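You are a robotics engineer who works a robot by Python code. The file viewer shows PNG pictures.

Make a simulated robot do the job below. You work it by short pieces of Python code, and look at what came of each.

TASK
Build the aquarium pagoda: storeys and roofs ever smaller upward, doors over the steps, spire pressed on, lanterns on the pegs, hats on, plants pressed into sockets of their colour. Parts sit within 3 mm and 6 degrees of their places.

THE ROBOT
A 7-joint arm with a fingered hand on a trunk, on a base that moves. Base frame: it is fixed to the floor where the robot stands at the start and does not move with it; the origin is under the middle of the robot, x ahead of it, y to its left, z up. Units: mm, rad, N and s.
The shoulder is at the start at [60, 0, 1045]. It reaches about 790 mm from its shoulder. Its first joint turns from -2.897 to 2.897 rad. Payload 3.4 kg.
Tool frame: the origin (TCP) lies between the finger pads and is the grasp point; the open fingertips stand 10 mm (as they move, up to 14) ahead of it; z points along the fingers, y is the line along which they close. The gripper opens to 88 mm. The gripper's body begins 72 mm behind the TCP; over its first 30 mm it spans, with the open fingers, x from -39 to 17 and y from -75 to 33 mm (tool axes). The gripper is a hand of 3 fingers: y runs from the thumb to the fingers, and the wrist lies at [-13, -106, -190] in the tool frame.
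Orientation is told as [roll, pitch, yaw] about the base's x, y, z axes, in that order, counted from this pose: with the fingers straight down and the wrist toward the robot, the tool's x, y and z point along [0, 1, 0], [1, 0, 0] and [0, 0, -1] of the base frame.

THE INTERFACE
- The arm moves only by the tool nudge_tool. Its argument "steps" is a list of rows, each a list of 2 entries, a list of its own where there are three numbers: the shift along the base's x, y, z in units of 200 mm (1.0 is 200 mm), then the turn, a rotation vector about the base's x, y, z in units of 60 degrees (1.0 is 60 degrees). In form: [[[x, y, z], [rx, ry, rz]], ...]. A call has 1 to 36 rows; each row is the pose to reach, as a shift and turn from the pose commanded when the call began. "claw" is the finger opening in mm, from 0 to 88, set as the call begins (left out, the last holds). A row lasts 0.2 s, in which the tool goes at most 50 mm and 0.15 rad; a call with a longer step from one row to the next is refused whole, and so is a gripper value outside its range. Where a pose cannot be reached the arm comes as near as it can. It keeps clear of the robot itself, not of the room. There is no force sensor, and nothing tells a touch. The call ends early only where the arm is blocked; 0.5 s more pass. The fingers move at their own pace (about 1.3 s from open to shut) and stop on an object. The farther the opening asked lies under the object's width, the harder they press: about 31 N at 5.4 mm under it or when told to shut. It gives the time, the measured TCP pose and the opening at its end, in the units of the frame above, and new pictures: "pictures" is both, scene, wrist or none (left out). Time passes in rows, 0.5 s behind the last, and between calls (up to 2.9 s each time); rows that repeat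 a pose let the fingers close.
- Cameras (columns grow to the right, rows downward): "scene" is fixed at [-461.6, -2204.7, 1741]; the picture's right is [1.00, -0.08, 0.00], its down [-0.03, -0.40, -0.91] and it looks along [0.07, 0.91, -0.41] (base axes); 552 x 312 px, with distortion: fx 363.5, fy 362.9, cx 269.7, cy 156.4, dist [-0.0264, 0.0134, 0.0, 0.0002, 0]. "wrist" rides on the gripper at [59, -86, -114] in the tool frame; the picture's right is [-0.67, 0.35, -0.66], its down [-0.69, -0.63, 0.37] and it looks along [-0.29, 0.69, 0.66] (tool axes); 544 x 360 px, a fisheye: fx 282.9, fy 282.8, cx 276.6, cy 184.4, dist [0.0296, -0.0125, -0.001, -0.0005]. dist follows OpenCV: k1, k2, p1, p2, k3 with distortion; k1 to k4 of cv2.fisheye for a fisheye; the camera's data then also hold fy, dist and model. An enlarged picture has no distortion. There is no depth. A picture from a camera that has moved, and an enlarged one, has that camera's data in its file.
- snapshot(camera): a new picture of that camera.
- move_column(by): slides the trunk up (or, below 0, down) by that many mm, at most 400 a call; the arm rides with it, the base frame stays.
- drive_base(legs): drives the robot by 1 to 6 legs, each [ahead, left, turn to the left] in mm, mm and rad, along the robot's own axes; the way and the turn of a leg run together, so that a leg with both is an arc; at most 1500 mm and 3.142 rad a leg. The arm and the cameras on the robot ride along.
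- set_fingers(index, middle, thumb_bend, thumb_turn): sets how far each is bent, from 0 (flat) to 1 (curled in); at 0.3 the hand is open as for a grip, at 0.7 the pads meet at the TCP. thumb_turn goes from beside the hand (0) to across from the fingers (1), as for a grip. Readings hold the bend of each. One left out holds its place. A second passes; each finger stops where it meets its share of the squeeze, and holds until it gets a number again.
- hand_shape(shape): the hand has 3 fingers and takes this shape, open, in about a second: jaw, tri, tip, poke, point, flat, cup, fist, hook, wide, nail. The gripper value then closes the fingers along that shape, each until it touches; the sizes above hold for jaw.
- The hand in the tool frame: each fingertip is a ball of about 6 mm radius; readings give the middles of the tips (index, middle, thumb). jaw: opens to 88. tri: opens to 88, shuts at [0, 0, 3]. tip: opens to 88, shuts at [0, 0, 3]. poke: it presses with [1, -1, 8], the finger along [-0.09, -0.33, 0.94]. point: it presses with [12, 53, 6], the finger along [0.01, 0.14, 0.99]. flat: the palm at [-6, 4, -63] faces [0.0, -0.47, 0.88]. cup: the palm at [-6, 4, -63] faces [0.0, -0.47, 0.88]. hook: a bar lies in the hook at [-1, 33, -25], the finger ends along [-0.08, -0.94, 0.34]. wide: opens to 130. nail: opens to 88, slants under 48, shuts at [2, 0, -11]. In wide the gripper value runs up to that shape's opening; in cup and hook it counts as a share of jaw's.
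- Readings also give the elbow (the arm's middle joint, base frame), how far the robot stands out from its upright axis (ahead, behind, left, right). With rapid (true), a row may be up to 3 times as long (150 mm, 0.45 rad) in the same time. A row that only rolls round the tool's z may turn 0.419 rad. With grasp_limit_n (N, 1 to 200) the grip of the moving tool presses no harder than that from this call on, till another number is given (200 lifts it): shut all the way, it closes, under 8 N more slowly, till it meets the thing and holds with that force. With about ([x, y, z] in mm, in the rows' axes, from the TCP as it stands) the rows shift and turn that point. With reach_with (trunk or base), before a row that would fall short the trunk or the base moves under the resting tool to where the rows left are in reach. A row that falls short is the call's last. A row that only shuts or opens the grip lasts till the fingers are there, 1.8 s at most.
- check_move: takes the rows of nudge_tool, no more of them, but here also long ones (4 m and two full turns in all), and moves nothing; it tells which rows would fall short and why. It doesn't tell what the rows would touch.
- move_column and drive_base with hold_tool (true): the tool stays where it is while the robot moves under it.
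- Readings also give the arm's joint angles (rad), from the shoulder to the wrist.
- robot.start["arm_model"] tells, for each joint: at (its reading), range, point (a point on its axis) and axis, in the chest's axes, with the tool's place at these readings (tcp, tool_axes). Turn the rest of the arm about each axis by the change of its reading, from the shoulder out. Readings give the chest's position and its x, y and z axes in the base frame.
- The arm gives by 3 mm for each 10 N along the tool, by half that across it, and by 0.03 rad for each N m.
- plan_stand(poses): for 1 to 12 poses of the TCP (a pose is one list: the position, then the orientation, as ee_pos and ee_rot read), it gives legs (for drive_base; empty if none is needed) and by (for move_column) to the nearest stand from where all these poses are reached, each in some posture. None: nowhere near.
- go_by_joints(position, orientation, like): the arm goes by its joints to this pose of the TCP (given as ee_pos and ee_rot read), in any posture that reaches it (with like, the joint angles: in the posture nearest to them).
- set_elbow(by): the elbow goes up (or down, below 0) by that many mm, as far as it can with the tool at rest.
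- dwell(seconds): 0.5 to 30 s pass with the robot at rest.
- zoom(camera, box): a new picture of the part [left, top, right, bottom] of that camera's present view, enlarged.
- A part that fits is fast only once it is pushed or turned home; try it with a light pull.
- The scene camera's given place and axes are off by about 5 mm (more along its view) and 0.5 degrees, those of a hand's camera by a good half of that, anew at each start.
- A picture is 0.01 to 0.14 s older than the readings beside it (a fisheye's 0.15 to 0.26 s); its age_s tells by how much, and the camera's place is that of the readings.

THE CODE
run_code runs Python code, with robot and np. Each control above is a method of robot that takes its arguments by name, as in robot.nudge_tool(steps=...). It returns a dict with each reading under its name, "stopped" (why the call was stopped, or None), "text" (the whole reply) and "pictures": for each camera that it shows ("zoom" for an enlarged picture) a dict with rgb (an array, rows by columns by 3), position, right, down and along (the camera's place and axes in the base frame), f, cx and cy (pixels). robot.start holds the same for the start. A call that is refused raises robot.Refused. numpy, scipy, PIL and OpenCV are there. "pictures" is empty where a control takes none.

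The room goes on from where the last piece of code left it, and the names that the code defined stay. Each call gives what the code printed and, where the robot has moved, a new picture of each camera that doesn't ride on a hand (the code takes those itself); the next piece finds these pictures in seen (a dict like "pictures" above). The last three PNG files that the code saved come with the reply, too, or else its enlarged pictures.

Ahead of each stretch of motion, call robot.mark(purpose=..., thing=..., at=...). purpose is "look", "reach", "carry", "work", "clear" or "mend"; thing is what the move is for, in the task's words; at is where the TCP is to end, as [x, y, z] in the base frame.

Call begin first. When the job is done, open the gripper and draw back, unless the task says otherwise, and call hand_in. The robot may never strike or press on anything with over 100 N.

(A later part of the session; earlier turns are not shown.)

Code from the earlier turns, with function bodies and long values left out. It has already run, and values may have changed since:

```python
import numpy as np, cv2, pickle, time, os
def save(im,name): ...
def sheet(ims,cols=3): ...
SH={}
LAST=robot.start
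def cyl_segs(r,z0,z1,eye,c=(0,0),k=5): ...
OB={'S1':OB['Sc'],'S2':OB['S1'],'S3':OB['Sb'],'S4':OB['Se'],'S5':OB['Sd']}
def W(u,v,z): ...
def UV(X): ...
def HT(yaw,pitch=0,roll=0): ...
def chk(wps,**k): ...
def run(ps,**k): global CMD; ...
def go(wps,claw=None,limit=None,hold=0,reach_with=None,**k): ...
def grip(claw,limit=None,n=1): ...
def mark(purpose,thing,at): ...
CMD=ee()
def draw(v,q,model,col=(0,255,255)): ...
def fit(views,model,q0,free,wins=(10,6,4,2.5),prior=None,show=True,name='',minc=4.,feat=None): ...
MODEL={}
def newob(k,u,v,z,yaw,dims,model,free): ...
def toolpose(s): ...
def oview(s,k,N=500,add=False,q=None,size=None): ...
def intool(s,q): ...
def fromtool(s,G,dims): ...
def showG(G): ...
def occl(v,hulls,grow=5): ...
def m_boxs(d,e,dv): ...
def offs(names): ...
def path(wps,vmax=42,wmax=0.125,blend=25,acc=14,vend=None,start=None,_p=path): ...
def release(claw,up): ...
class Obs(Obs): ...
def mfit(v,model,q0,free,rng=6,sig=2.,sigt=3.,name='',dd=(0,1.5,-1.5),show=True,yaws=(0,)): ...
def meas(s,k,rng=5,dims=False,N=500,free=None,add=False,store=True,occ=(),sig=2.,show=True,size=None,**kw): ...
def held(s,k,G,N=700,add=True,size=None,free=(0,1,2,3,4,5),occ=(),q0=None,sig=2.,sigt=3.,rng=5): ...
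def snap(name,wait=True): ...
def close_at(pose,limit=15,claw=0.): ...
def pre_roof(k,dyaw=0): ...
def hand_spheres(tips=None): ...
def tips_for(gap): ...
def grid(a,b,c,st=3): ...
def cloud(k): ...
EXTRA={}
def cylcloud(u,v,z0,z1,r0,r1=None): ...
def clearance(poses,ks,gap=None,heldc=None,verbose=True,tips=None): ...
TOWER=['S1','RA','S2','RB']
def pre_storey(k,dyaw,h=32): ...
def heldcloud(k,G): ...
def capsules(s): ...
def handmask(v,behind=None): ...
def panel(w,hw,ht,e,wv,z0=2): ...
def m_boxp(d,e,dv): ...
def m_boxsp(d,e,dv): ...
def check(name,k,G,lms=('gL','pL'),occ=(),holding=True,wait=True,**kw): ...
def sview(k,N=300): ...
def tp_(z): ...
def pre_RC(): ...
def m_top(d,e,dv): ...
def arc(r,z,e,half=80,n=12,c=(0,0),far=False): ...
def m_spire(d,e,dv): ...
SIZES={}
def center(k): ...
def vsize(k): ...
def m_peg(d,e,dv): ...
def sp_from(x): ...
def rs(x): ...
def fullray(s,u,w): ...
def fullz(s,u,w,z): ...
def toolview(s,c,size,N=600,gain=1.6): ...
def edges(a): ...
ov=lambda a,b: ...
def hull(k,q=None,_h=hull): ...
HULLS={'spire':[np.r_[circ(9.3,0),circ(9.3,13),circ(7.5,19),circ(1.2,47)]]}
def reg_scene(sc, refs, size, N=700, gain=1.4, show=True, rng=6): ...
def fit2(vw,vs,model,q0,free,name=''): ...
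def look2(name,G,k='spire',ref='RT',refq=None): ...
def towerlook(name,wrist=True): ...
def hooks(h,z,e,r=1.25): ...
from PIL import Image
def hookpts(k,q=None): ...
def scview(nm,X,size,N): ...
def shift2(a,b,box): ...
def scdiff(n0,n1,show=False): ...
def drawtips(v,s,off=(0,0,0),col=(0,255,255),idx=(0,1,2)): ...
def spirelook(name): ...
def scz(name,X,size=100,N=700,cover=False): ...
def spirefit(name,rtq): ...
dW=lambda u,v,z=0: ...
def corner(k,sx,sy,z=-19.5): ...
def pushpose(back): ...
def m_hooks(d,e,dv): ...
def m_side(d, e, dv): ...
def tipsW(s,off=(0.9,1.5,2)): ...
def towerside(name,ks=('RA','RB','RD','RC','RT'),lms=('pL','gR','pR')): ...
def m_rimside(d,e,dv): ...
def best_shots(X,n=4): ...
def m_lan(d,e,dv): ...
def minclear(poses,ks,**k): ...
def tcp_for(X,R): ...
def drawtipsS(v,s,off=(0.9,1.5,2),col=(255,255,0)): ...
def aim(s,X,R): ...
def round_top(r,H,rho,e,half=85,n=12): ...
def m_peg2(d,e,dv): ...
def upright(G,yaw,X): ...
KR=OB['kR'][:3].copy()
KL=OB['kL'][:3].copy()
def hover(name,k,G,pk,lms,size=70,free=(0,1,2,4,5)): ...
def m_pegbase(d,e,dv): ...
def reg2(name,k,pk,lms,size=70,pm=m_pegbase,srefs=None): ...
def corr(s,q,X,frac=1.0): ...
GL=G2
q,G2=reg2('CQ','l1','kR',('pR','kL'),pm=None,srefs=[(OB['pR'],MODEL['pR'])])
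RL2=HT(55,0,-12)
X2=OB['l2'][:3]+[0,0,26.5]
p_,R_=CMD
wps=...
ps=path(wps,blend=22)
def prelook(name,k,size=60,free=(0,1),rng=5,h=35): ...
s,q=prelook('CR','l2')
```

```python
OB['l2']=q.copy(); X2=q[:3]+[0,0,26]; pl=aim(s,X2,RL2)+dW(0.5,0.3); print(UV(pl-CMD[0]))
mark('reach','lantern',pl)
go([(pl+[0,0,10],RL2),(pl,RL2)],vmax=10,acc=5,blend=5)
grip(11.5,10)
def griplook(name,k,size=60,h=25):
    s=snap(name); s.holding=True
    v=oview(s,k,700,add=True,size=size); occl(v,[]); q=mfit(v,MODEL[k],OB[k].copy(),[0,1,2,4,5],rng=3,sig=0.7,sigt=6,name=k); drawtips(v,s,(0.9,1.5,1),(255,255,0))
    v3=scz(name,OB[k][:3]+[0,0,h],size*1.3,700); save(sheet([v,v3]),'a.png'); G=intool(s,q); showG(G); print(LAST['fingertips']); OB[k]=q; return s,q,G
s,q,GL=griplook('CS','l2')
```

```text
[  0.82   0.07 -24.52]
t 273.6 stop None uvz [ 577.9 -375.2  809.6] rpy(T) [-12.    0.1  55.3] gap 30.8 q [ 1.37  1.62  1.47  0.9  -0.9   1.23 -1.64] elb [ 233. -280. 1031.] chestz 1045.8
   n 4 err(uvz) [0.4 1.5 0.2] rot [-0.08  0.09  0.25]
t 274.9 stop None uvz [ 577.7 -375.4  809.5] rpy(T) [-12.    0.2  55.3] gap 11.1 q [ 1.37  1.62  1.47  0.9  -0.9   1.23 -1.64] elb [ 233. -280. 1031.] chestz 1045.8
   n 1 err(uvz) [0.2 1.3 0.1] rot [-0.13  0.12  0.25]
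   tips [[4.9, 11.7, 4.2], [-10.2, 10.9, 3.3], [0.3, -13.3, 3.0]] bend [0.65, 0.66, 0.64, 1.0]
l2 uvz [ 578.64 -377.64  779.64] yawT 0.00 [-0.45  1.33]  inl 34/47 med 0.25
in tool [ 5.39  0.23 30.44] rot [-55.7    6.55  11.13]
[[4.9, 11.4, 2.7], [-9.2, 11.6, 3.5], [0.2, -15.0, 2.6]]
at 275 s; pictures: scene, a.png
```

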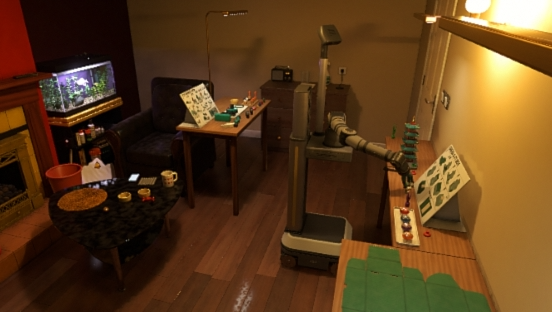

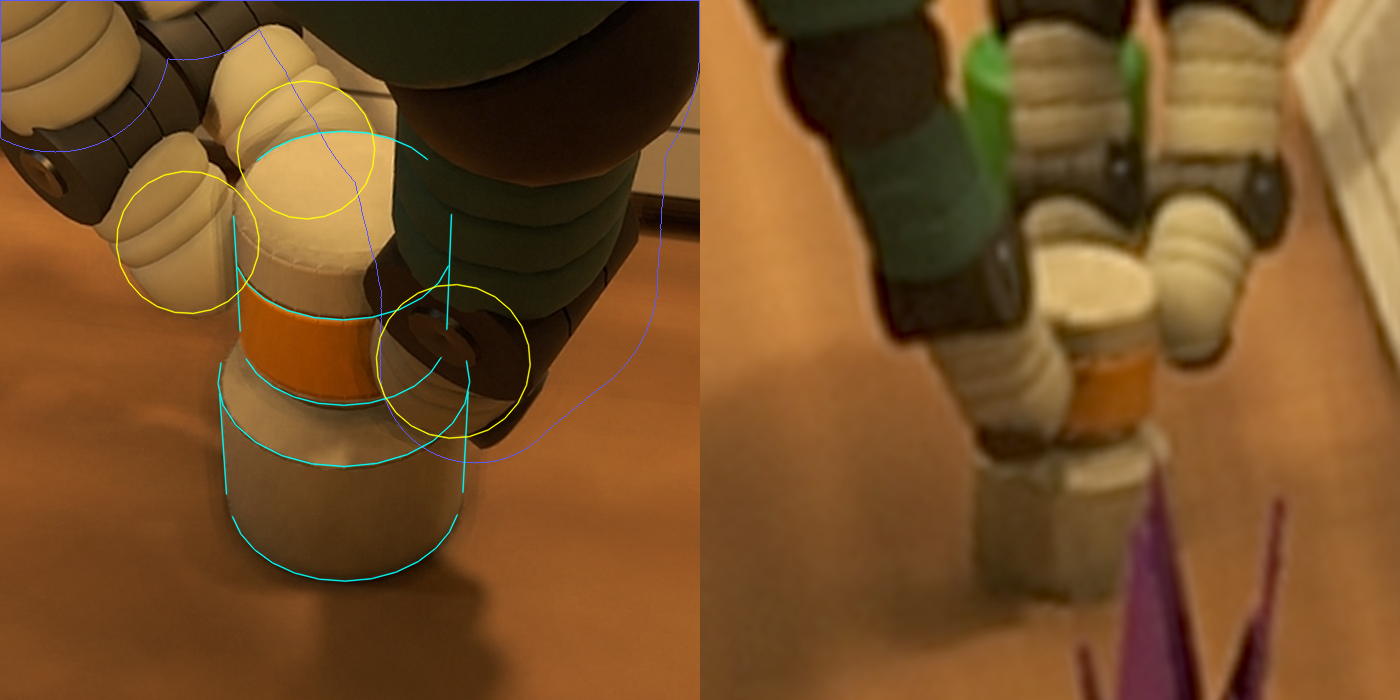

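```python
COR=dW(-2.4,0.3,0.4)
for yw in (72,78,84,90):
    ph,Rh=upright(GL,yw,KL+[0,0,15.5]); print(yw,minclear([(ph-[0,0,16],Rh),(ph,Rh)],TOWER+['l1'],gap=32))
ph,Rh=upright(GL,78,KL+[0,0,15.5])
p_,R_=CMD
wps=[(p_+dW(-8,0,28),R_),(W(512,-355,858),R_),(W(490,-120,872),HT(68,0,-12)),(W(492,60,872),Rh),(ph+dW(-14,-6,8)+COR,Rh),(ph+COR,Rh)]
ps=path(wps,blend=22)
def heldcloud(G,r,h): c=cylcloud(0,0,0,h,r); return (c-W(0,0,0))@G[1].T+G[0]
clearance(ps,TOWER+['board','gplant','l1'],gap=14,heldc=heldcloud(GL,10.8,35))
chk(wps)
```

```text
72 (11.9, 'RA', 'finger')
78 (14.0, 'RA', 'finger')
84 (16.1, 'RA', 'finger')
90 (12.5, 'RD', 'flange')
clear: {'RA': (11.0, 'finger', 16), 'table': (11.8, 'held', 0), 'l1': (24.9, 'held', 11), 'RD': (26.1, 'palm', 16), 'RB': (28.2, 'finger', 16), 'gplant': (29.2, 'finger', 1), 'RC': (29.4, 'flange', 16), 'board': (40.0, 'held', 0), 'S1': (44.5, 'held', 16)}
17 rows: every row is in reach
fingertips at the last pose, as now bent (base frame): [[535.0, -72.0, 839.0], [547.0, -80.0, 842.0], [525.0, -97.0, 841.0]]
at 275 s; pictures: scene
```

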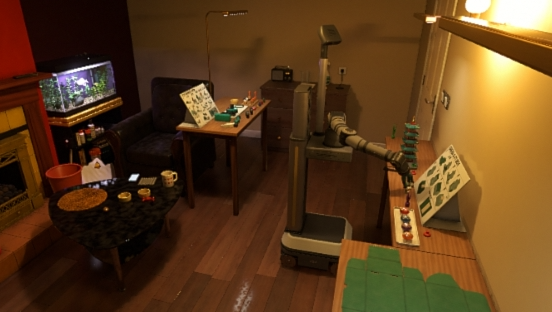

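```python
ph,Rh=upright(GL,82,KL+[0,0,15.5])
wps=[(p_+dW(-8,0,28),R_),(W(512,-355,858),R_),(W(488,-120,872),HT(68,0,-12)),(W(488,60,872),Rh),(ph+dW(-14,-6,8)+COR,Rh),(ph+COR,Rh)]
mark('carry','lantern',ph-[0,0,15.5])
go(wps,blend=22,acc=9,vmax=40)
s,q,G2=hover('CT','l2',GL,'kL',())
r=robot.snapshot(camera='wrist'); Image.fromarray(r['pictures']['wrist']['rgb']).resize((1088,720)).save('b.png')
```

```text
t 279.6 stop None uvz [530.8  98.  843.4] rpy(T) [-13.1  -0.9  82.1] gap 12.1 q [ 1.09  1.28  1.39  2.12 -1.24  0.59 -0.62] elb [ 296. -239. 1113.] chestz 1047.5
   n 19 err(uvz) [ 1.3 -0.1 -0.2] rot [-0.1  -0.19 -0.04]
12.1 [[4.5, 10.2, 4.4], [-8.6, 11.4, 3.4], [-0.1, -14.7, 1.9]]
CT uvz [533.53  99.08 813.08] yawT 27.07 [-2.46 -1.99]  inl 33/45 med 0.36
in tool [ 3.81 -0.52 30.34] rot [-55.25   4.29   9.22]
from seat [-0.04  0.72 16.23] tool-cmd [ 0.86  1.41 -0.11]
at 280 s; pictures: scene, a.png, b.png
```

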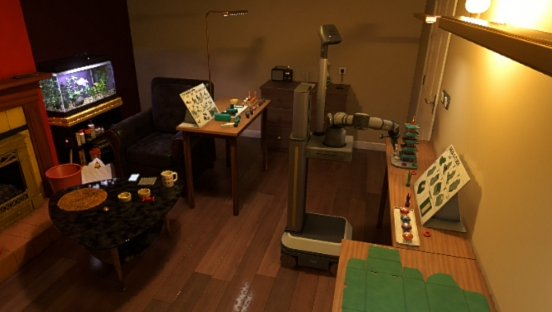

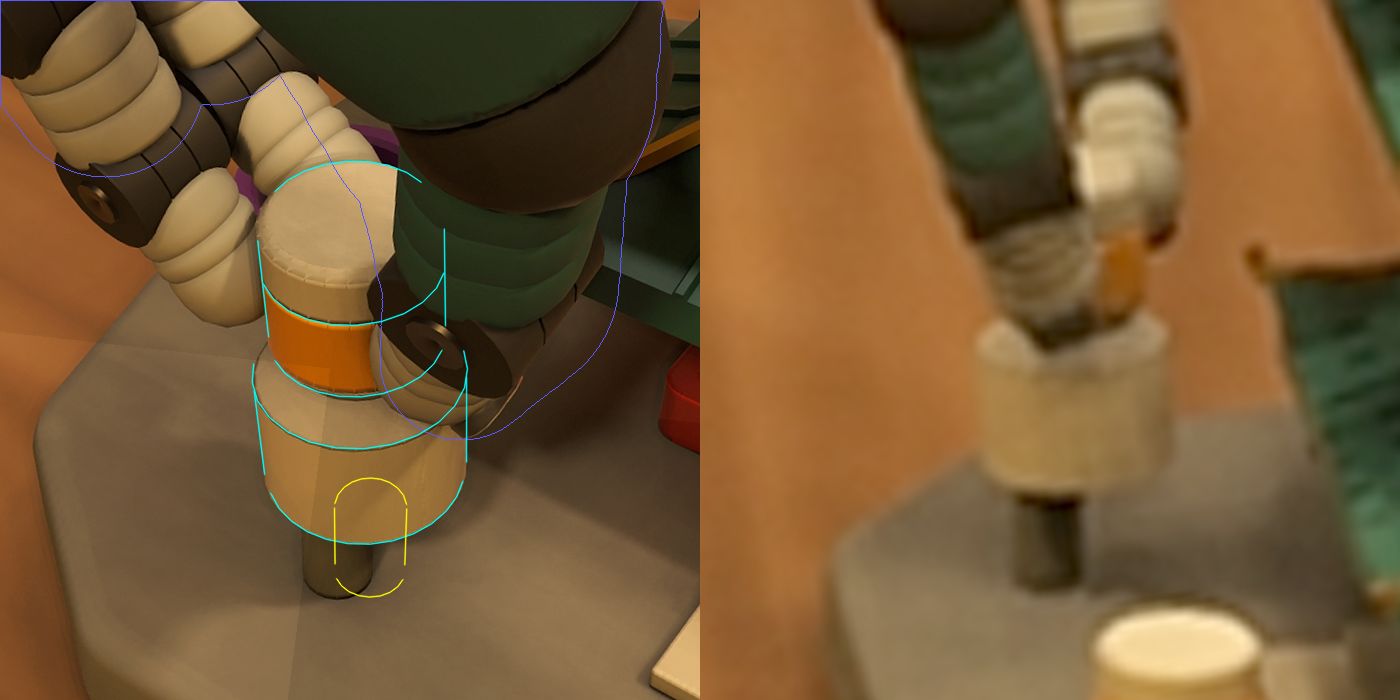

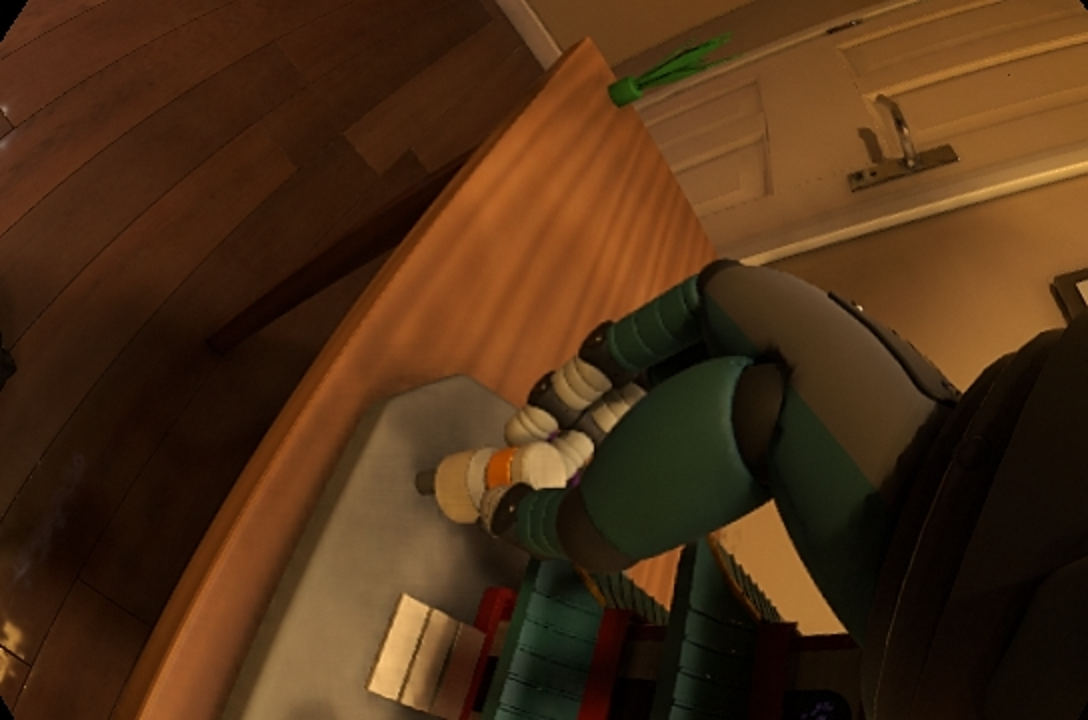

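```python
def reg3(name,k,pk,pm,size=70,rng=5,srefs=None,dz=0.):
    s=SH[name]; sc=SH['S_'+name]; G=intool(s,OB[k])
    v=s.view(OB[pk][:3]+[0,0,SIZES[pk][0]],SIZES[pk][1]*1.3,500,gain=1.6); occl(v,hull(k))
    qp=mfit(v,pm,OB[pk].copy(),[0,1],rng=rng,name=pk,dd=(0,)); p,R=s.pose(); s.fix=(p-(qp[:3]-OB[pk][:3])+[0,0,dz],R)
    OB[k]=fromtool(s,G,OB[k][6:])
    reg_scene(sc,srefs or [(OB[pk],pm)],50,rng=4)
    vs_=sc.view(OB[k][:3]+[0,0,5],70,700,gain=1.4); vs_.mask=np.zeros((700,700),bool); draw(vs_,OB[pk],pm,(255,255,0))
    vw=oview(s,k,700,size=size); occl(vw,[]); draw(vw,OB[pk],pm,(255,255,0))
    q=fit2(vw,vs_,MODEL[k],OB[k].copy(),[0,1,2,4,5],name); OB[k]=q; G2=intool(s,q); showG(G2)
    print('from seat',UV(q[:3]-OB[pk][:3]).round(2),'tool-cmd',UV(toolpose(s)[0]-s.cmd[0]).round(2)); save(sheet([vw,vs_]),'a.png'); return q,G2
q,G2=reg3('CT','l2','kL',m_pegbase)
```

```text
Traceback (most recent call last):
  File "code169", line 11, in <module>
    q,G2=reg3('CT','l2','kL',m_pegbase)
         ~~~~^^^^^^^^^^^^^^^^^^^^^^^^^^
  File "code169", line 3, in reg3
    v=s.view(OB[pk][:3]+[0,0,SIZES[pk][0]],SIZES[pk][1]*1.3,500,gain=1.6); occl(v,hull(k))
                                                                           ~~~~^^^^^^^^^^^
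AttributeError: 'View' object has no attribute 'mask'
at 280 s; pictures: none, as the robot has not moved
```

```python
def reg3(name,k,pk,pm,size=70,rng=5,srefs=None,dz=0.):
    s=SH[name]; sc=SH['S_'+name]; G=intool(s,OB[k])
    v=oview(s,pk,500,size=SIZES[pk][1]*1.3); occl(v,hull(k))
    qp=mfit(v,pm,OB[pk].copy(),[0,1],rng=rng,name=pk,dd=(0,)); p,R=s.pose(); s.fix=(p-(qp[:3]-OB[pk][:3])+[0,0,dz],R)
    OB[k]=fromtool(s,G,OB[k][6:])
    reg_scene(sc,srefs or [(OB[pk],pm)],50,rng=4)
    vs_=sc.view(OB[k][:3]+[0,0,5],70,700,gain=1.4); vs_.mask=np.zeros((700,700),bool); draw(vs_,OB[pk],pm,(255,255,0))
    vw=oview(s,k,700,size=size); occl(vw,[]); draw(vw,OB[pk],pm,(255,255,0))
    q=fit2(vw,vs_,MODEL[k],OB[k].copy(),[0,1,2,4,5],name); OB[k]=q; G2=intool(s,q); showG(G2)
    print('from seat',UV(q[:3]-OB[pk][:3]).round(2),'tool-cmd',UV(toolpose(s)[0]-s.cmd[0]).round(2)); save(sheet([vw,vs_]),'a.png'); return q,G2
q,G2=reg3('CT','l2','kL',m_pegbase)
```

```text
kL uvz [530.96 100.99 796.85] yawT 19.50 [0. 0.]  inl 20/20 med 0.22
scene reg med 0.39 n 18
CT uvz [536.6   96.83 812.33] tilt [-2.47 -1.61] [('41/45', 0.73), ('19/70', 0.49)]
in tool [ 3.58 -0.1  31.17] rot [-55.24   4.28   9.6 ]
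from seat [ 3.03 -1.54 15.48] tool-cmd [ 3.47 -1.21 -0.11]
at 280 s; pictures: a.png
```

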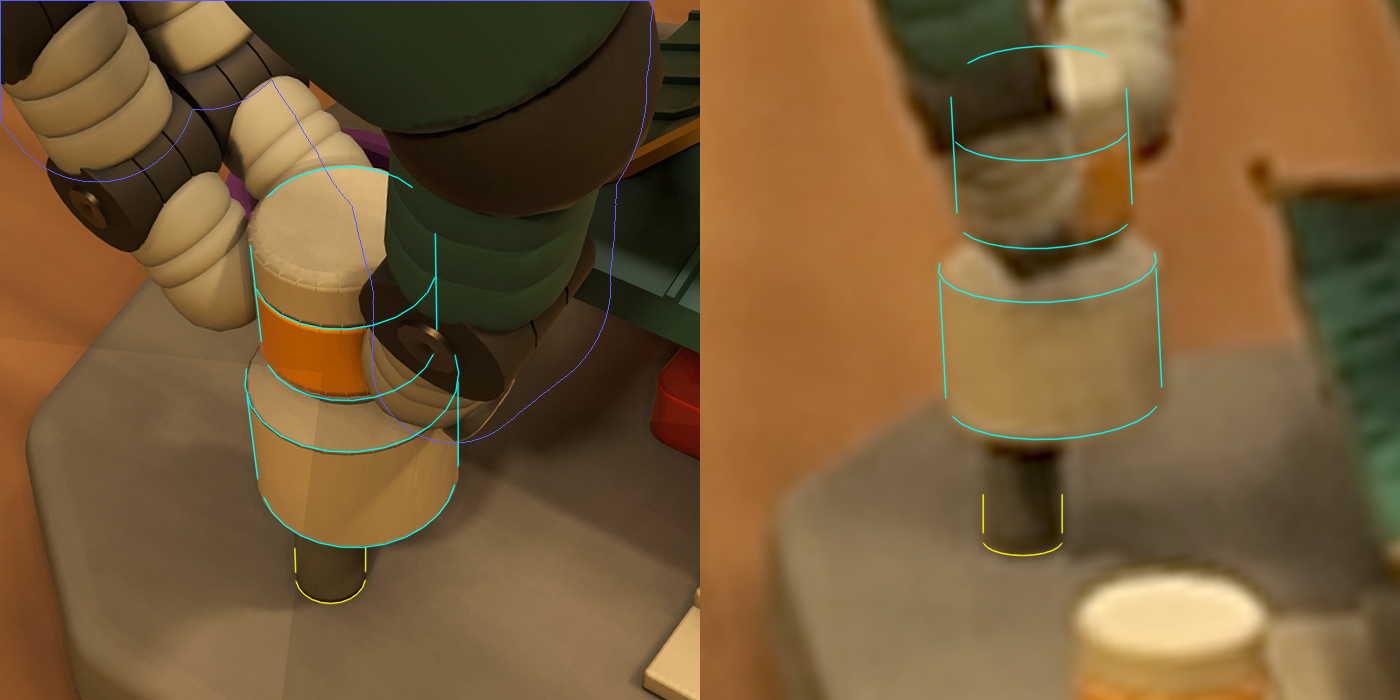

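```python
GL=G2; s=SH['CT']
P=[corr(s,q,KL+[0,0,z]) for z in (14.2,13.0,12.0,10.3,8.2)]
print(UV(P[0][0]-CMD[0]))
run(P)
s,q,G2=hover('CU','l2',GL,'kL',())
print('tool moved',UV(toolpose(s)[0]-toolpose(SH['CT'])[0]))
```

```text
[-1.63  0.74 -1.16]
t 281.7 stop None uvz [528.4 100.1 835.3] rpy(T) [-10.1  -2.1  82. ] gap 12.1 q [ 1.08  1.33  1.38  2.09 -1.19  0.62 -0.66] elb [ 298. -242. 1104.] chestz 1047.5
   n 5 err(uvz) [ 0.5  1.2 -1.2] rot [ 0.02 -0.02 -0.03]
12.1 [[4.5, 10.2, 4.4], [-8.6, 11.4, 3.4], [-0.1, -14.7, 1.9]]
CU uvz [528.47  98.26 805.12] yawT 26.94 [ 0.58 -0.67]  inl 32/45 med 0.48
in tool [ 3.8  -0.64 29.99] rot [-55.3    4.61   8.81]
from seat [-5.1  -0.11  8.27] tool-cmd [-1.02 -0.89 -1.14]
tool moved [-6.12  1.06 -8.18]
at 282 s; pictures: scene, a.png
```

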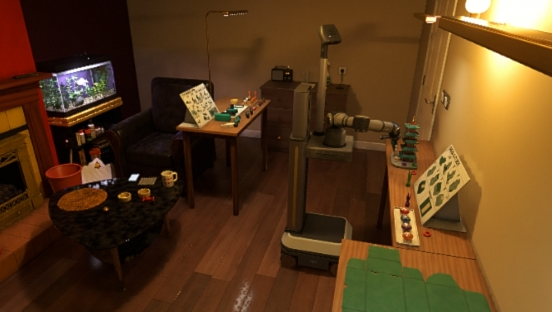

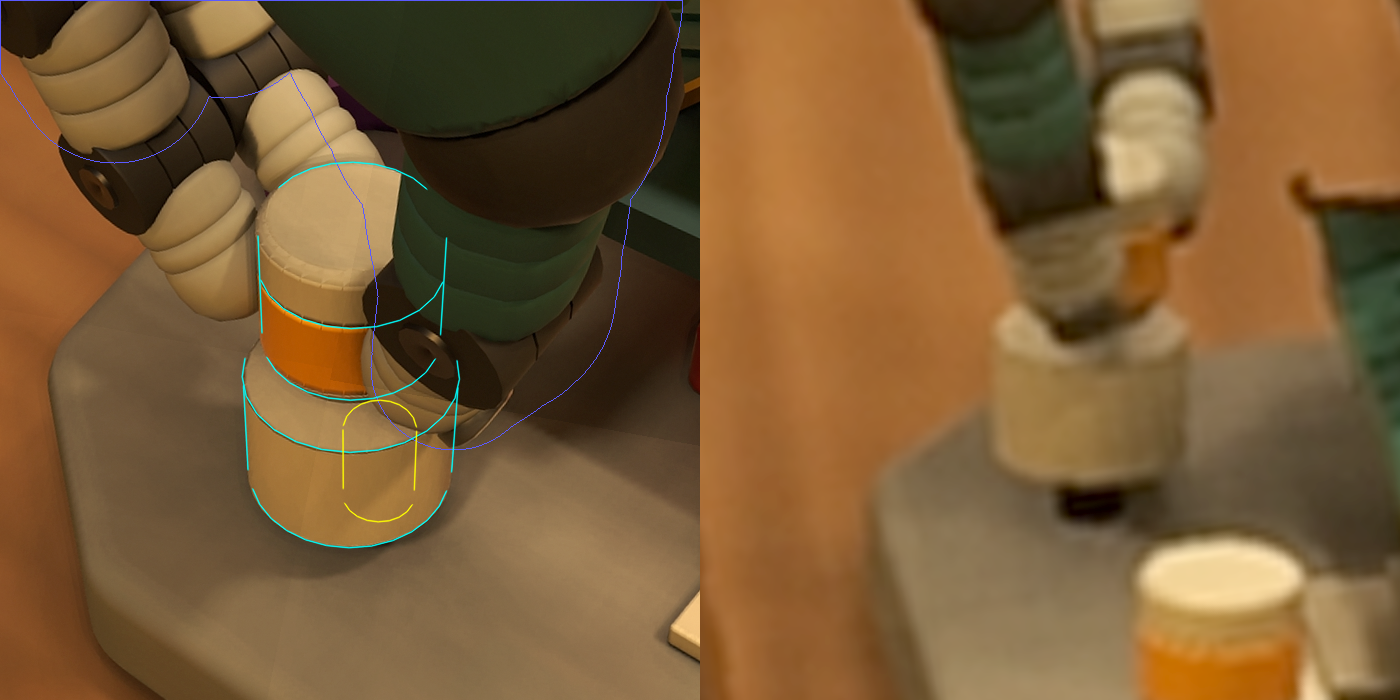

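```python
p_,R_=CMD
run([(p_+[0,0,-d],R_) for d in (2.5,5.3,7.8,9.6)])
s=snap('CV'); s.holding=True
OB['l2']=fromtool(s,GL,OB['l2'][6:]); v=oview(s,'l2',600,add=True); occl(v,[]); q=mfit(v,m_lan,OB['l2'].copy(),[0,1,2,4,5],rng=3,sig=0.7,sigt=4,name='l2'); showG(intool(s,q))
scz('CV',KL+[0,0,15],110,600); sc=SH['S_CV']; sc.fix=SH['S_CT'].fix
v3=sc.view(KL+[0,0,8],90,700,gain=1.5); qq=np.r_[KL,0,0,0,OB['l2'][6:]]; draw(v3,qq,m_lan); draw(v3,OB['l1'],m_lan)
save(sheet([v,v3]),'a.png')
vs=[]
for nm in ('AJ','BN','AK','AI','BM','BL'): vs.append(SH[nm].view(W(640,-754,788),60,400,gain=1.5))
for nm in ('AQ','AP','BQ','E','G','AZ'): vs.append(SH[nm].view(W(640,-112,788),60,400,gain=1.5))
save(sheet(vs,cols=4),'b.png')
```

```text
t 283.5 stop None uvz [529.   99.1 826.6] rpy(T) [-10.1  -2.1  82. ] gap 12.2 q [ 1.08  1.34  1.36  2.09 -1.21  0.6  -0.67] elb [ 304. -241. 1102.] chestz 1047.6
   n 4 err(uvz) [ 1.   0.2 -0.3] rot [ 0.02 -0.02 -0.03]
l2 uvz [531.56  99.03 796.91] yawT 26.98 [-0.09  0.15]  inl 35/45 med 0.40
in tool [ 3.65 -0.32 30.  ] rot [-55.2    4.04   9.62]
at 284 s; pictures: scene, a.png, b.png
```

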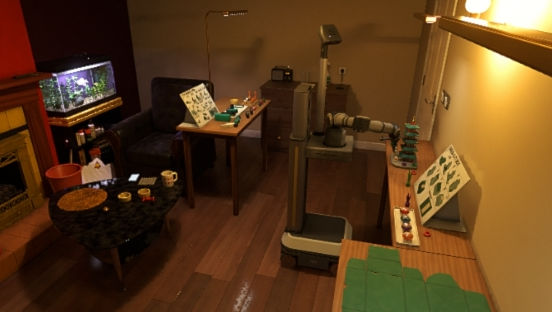

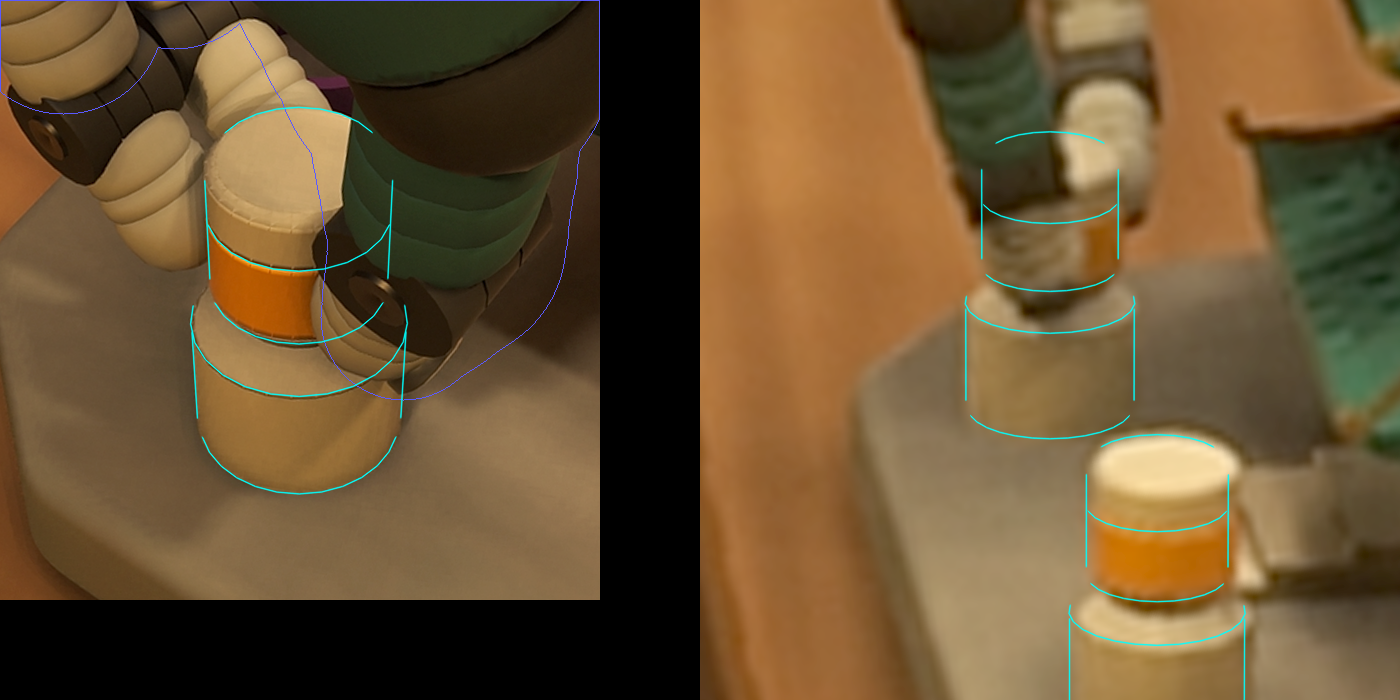

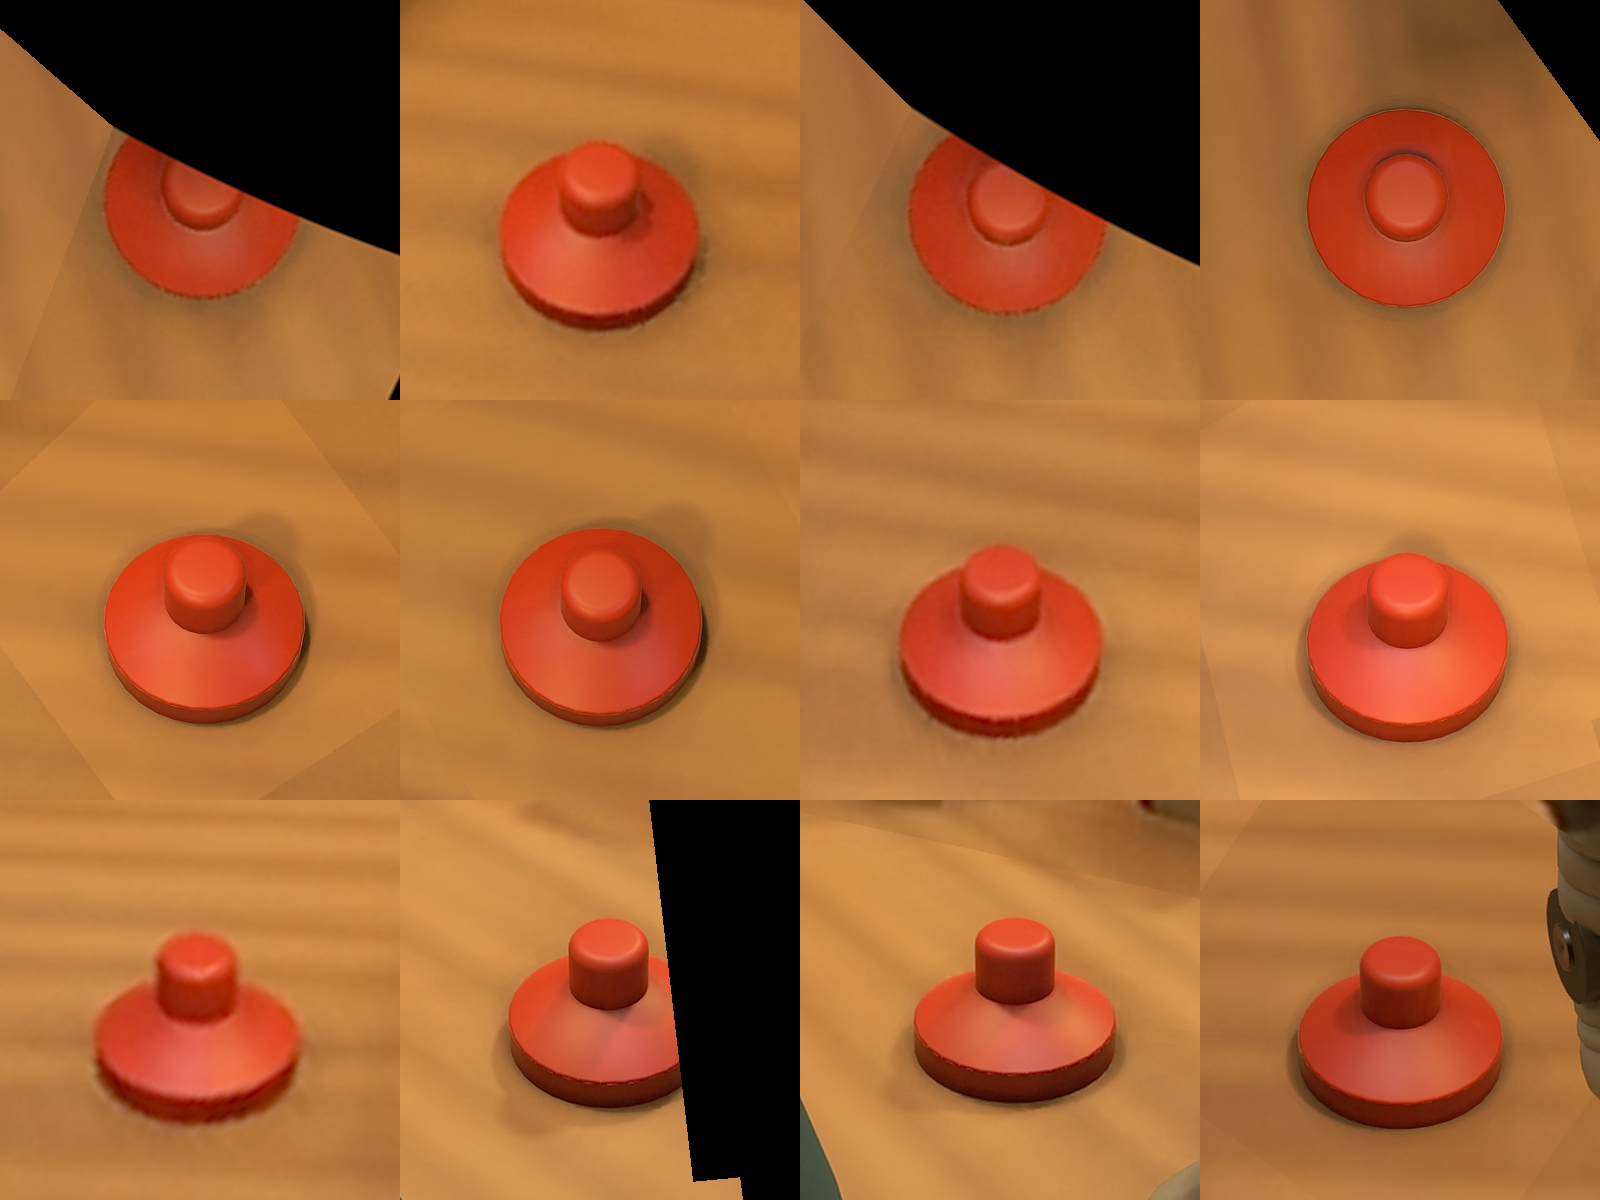

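```python
OB['l2']=np.r_[KL,0,0,0,OB['l2'][6:]]; EXTRA['l2']=cylcloud(*UV(KL)[:2],797,832,10.8)
def m_hat(d,e,dv):
    rb,hb,rk,H,zk=d[:5]
    el=np.degrees(np.arctan2(e[2],np.hypot(e[0],e[1])))
    S=arc(rb,0,e,80,16)+arc(rb,hb,e,130 if el>38 else 100,24)+cyl_segs(rk,zk+0.5,H-1.5,e,k=4)+round_top(rk,H,1.4,e,half=70,n=8)+arc(rk,zk,e,70,8)
    return S
for k,(u,v) in dict(h1=(640,-112),h2=(640,-754)).items():
    newob(k,u,v,779.4,0,[15,4.6,6,19.5,10.5],m_hat,[0,1]); SIZES[k]=(9,50)
    HULLS[k]=[np.array([[r*np.cos(a),r*np.sin(a),z] for a in np.linspace(0,6.28,16) for r,z in ((15,0),(15,5),(6,19.5))])]
vs=[]
for nm,k in (('AP','h1'),('AZ','h1'),('G','h1'),('BM','h2'),('BL','h2')):
    v=oview(SH[nm],k,500); v.mask=np.zeros((500,500),bool)
    q=mfit(v,m_hat,OB[k].copy(),[0,1],rng=4,show=False); q,O=fit([v],m_hat,q,[0,1,6,7,8,9,10],wins=(10,6,4,2.5),show=False); draw(v,q,m_hat); vs.append(v)
    print(nm,UV(q).round(2),q[6:].round(2),np.median(abs(O[0].res(q))).round(2))
save(sheet(vs),'a.png')
```

```text
POOR  0.55
AP [ 635.67 -113.86  779.4 ] [14.98  5.59  5.86 19.61 11.15] 0.36
POOR  0.36
AZ [ 636.33 -112.21  779.4 ] [15.08  5.47  5.88 19.86 11.17] 0.2
POOR  0.53
G [ 637.8  -111.26  779.4 ] [15.22  5.44  5.89 19.64 10.98] 0.19
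POOR  0.53
BM [ 638.64 -754.84  779.4 ] [15.    6.02  5.89 20.94 11.53] 0.27
POOR  0.52
BL [ 638.08 -754.56  779.4 ] [15.11  6.27  5.92 19.28 11.59] 0.36
at 284 s; pictures: a.png
```

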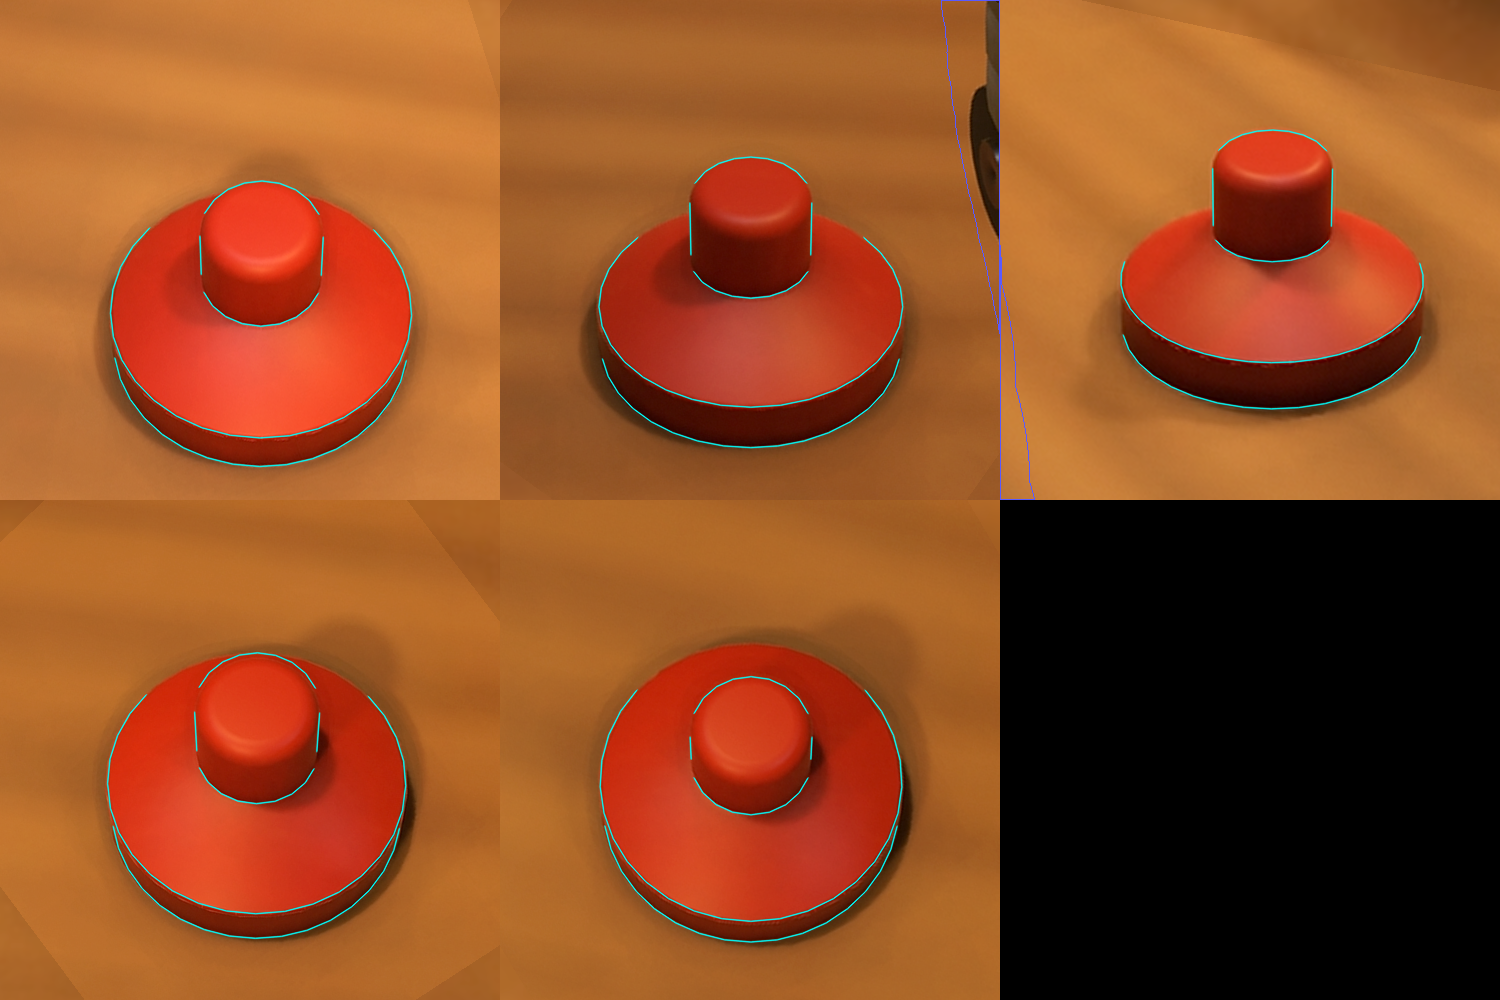

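```python
HD=[15.03,5.5,5.9,19.7,11.1]
OB['h1']=np.r_[W(636.3,-112.5,779.4),0,0,0,HD]; OB['h2']=np.r_[W(638.4,-754.7,779.4),0,0,0,HD]
for pk,yaws in (('kR',(90,100,110,120,130,-45,-55,-65)),('kL',(55,62,70,76,-85,-95,-110))):
    print(pk)
    for yaw in yaws:
        row=[]
        for rol in ((0,4,8) if yaw<0 else (0,-4,-8)):
            R=HT(yaw,0,rol); row.append('%5.1f %-3s %-6s'%minclear([(np.r_[OB[pk][:2],z],R) for z in (847,856)],TOWER,gap=g_) if (g_:=20) else '')
        print('%5d'%yaw,' | '.join(row))
for yaw in (0,20,40,60,80,100):
    R=HT(yaw,0,-7); print(yaw,minclear([(tcp_for(OB['h1'][:3]+[0,0,z],R),R) for z in (16,40,80)],TOWER+['board','gplant','pplantB'],gap=30))
```

```text
kR
   90   2.5 RD  palm   |   7.9 RD  palm   |  12.5 RA  finger
  100   2.6 RD  palm   |   7.7 RD  palm   |  13.2 RD  palm  
  110   0.3 RD  palm   |   6.0 RD  palm   |  11.8 RD  palm  
  120  -1.2 RD  palm   |   4.6 RD  palm   |  10.5 RD  palm  
  130  -3.6 RD  palm   |   1.8 RD  palm   |   7.8 RD  palm  
  -45   4.9 RA  finger |   4.8 RA  finger |   4.8 RA  finger
  -55   7.7 RA  finger |   7.6 RA  finger |   7.5 RA  finger
  -65  -1.2 RC  cam    |   1.9 RC  cam    |   7.6 RC  cam   
kL
   55   2.8 RD  palm   |   3.1 RA  finger |   3.3 RA  finger
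   62   2.8 RD  palm   |   5.0 RA  finger |   5.2 RA  finger
   70   3.3 RD  palm   |   7.5 RA  finger |   7.6 RA  finger
   76   0.1 RC  flange |   7.0 RC  flange |   9.4 RA  finger
  -85  10.8 RB  finger |  13.2 RB  finger |  15.2 RA  finger
  -95  13.2 RD  palm   |  17.6 RA  finger |  17.6 RA  finger
 -110  13.1 RD  palm   |  15.0 RA  finger |  14.7 RA  finger
0 (9.6, 'table', 'finger')
20 (9.6, 'table', 'finger')
40 (9.6, 'table', 'finger')
60 (9.6, 'table', 'finger')
80 (9.6, 'table', 'finger')
100 (9.6, 'table', 'finger')
at 284 s; pictures: none, as the robot has not moved
```

```python
RH=HT(65,0,-7); XH=OB['h1'][:3]+[0,0,16.3]
p_,R_=CMD
wps=[(p_+dW(-30,0,22),R_),(W(490,-20,880),HT(76,0,-9)),(W(520,-120,870),HT(68,0,-7)),(tcp_for(XH,RH)+dW(-25,-8,34),RH),(tcp_for(XH,RH)+dW(-2.5,0.5,20),RH)]
ps=path(wps,blend=22)
r=clearance(ps,TOWER+['board','gplant','l1','l2','pplantB','hat1'],gap=30)
print(minclear([(tcp_for(XH,RH),RH)],TOWER+['pplantB','board'],gap=30))
chk(wps+[(tcp_for(XH,RH),RH)])
```

```text
clear: {'l2': (4.1, 'finger', 0), 'hat1': (15.9, 'finger', 12), 'RA': (25.8, 'finger', 0), 'table': (29.9, 'finger', 12), 'RD': (30.7, 'flange', 0), 'RB': (35.6, 'palm', 0), 'RC': (36.4, 'flange', 0), 'l1': (42.8, 'finger', 4), 'RT': (43.5, 'wrist', 0)}
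(9.9, 'table', 'finger')
13 rows: every row is in reach
fingertips at the last pose, as now bent (base frame): [[567.0, -307.0, 795.0], [576.0, -317.0, 798.0], [552.0, -328.0, 798.0]]
at 284 s; pictures: scene
```

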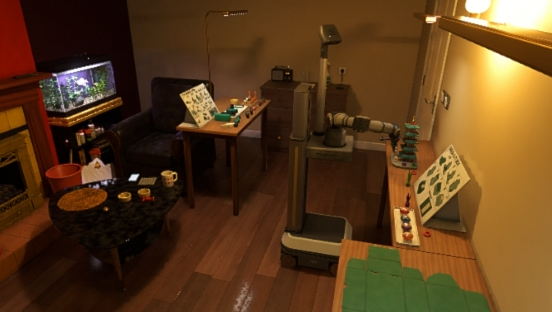

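```python
wps[0]=(p_+dW(-30,4,24),R_)
mark('clear','lantern',wps[0][0])
release(32,0.8)
mark('reach','hat',tcp_for(XH,RH))
go(wps,blend=22,acc=9)
s,q=prelook('CW','h1',size=55,h=20)
v=oview(s,'h1',700,size=50); occl(v,[]); qa,O=fit([v],m_hat,q.copy(),[0,1,2],wins=(6,4,2.5),show=False); print('z free',UV(qa).round(2),np.median(abs(O[0].res(qa))).round(2))
```

```text
t 285.9 stop None uvz [528.7  99.1 826.2] rpy(T) [-10.1  -2.1  82. ] gap 31.2 q [ 1.08  1.34  1.35  2.09 -1.21  0.6  -0.66] elb [ 304. -241. 1102.] chestz 1047.5
   n 4 err(uvz) [ 0.7  0.2 -1.5] rot [ 0.02 -0.02 -0.03]
t 289.1 stop None uvz [ 633.5 -110.7  820. ] rpy(T) [-7.3 -0.1 65.2] gap 31.3 q [ 1.2   1.52  1.41  1.5  -1.02  0.93 -1.08] elb [ 277. -260. 1057.] chestz 1047.6
   n 14 err(uvz) [0.5 1.2 0.2] rot [-0.06 -0.27  0.22]
CW:h1 uvz [ 636.44 -111.96  779.4 ] yawT 19.50 [0. 0.]  inl 33/59 med 0.57
scene reg med 0.41 n 36
tool-cmd [ 1.34 -0.71  0.32]
z free [ 635.74 -112.25  780.49] 0.5
at 290 s; pictures: scene, a.png
```

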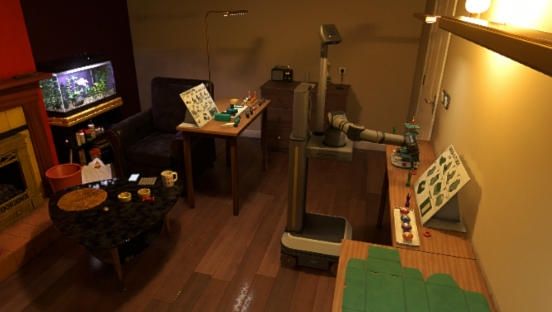

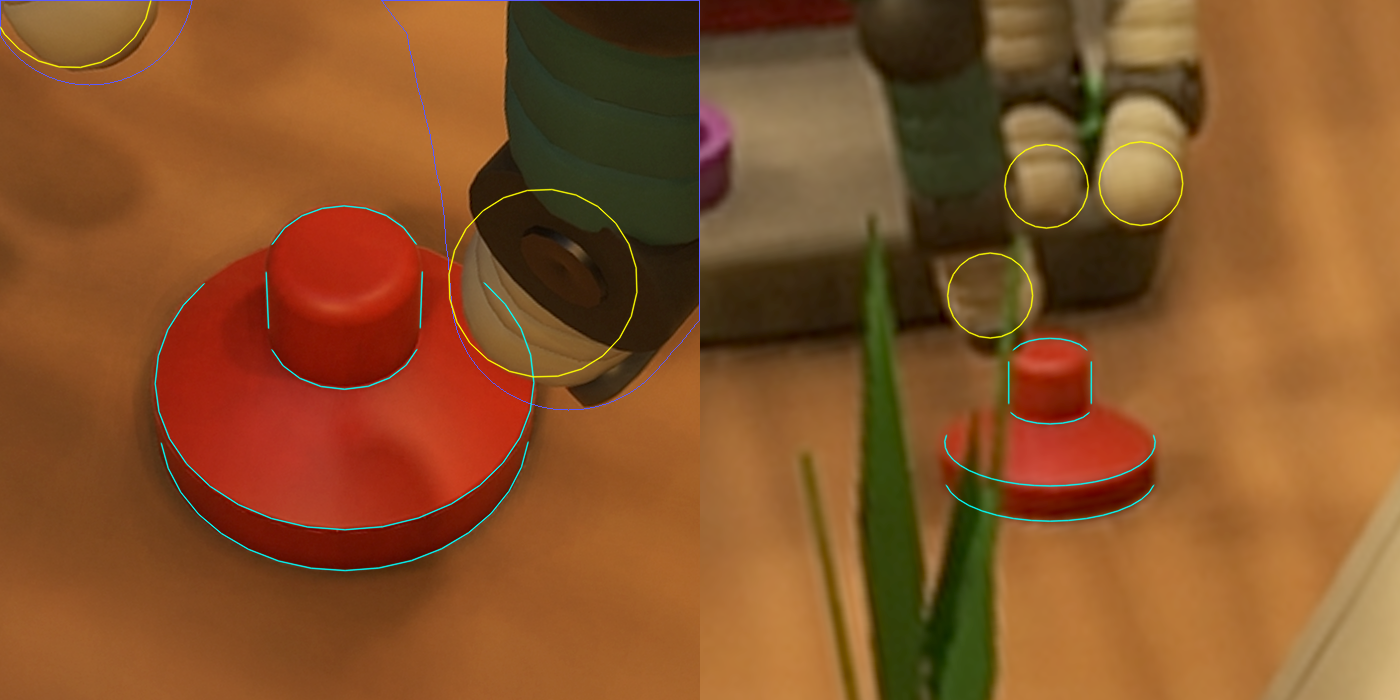

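```python
OB['h1']=q.copy(); XH=q[:3]+[0,0,16.4]; pl=aim(s,XH,RH)+RH[:,0]*0.3; print(UV(pl-CMD[0]))
mark('reach','hat',pl)
go([(pl+[0,0,8],RH),(pl,RH)],vmax=9,acc=5,blend=4)
grip(6.5,8)
s,q,GH=griplook('CX','h1',size=55,h=15)
```

```text
[  1.03   0.87 -20.26]
t 290.8 stop None uvz [ 634.8 -111.3  797.8] rpy(T) [-7.3 -0.1 65.2] gap 31.3 q [ 1.19  1.55  1.38  1.48 -1.03  0.9  -1.1 ] elb [ 278. -260. 1048.] chestz 1047.6
   n 4 err(uvz) [ 0.8 -0.2 -1.8] rot [-0.06 -0.27  0.22]
t 292.4 stop None uvz [ 634.6 -111.2  797.7] rpy(T) [-7.3 -0.1 65.2] gap 7.3 q [ 1.19  1.55  1.38  1.48 -1.03  0.9  -1.1 ] elb [ 278. -260. 1048.] chestz 1047.6
   n 1 err(uvz) [ 0.7 -0.2 -1.9] rot [-0.06 -0.27  0.22]
   tips [[5.1, 7.9, 3.1], [-8.5, 8.1, 2.9], [0.0, -10.9, 1.7]] bend [0.68, 0.68, 0.66, 1.0]
h1 uvz [ 635.81 -112.08  780.03] yawT 19.50 [-0.86 -0.21]  inl 25/46 med 0.27
in tool [ 1.07  0.22 19.13] rot [-45.93   4.24   5.07]
[[4.6, 8.2, 4.6], [-8.5, 8.1, 2.9], [0.0, -10.9, 1.7]]
at 293 s; pictures: scene, a.png
```

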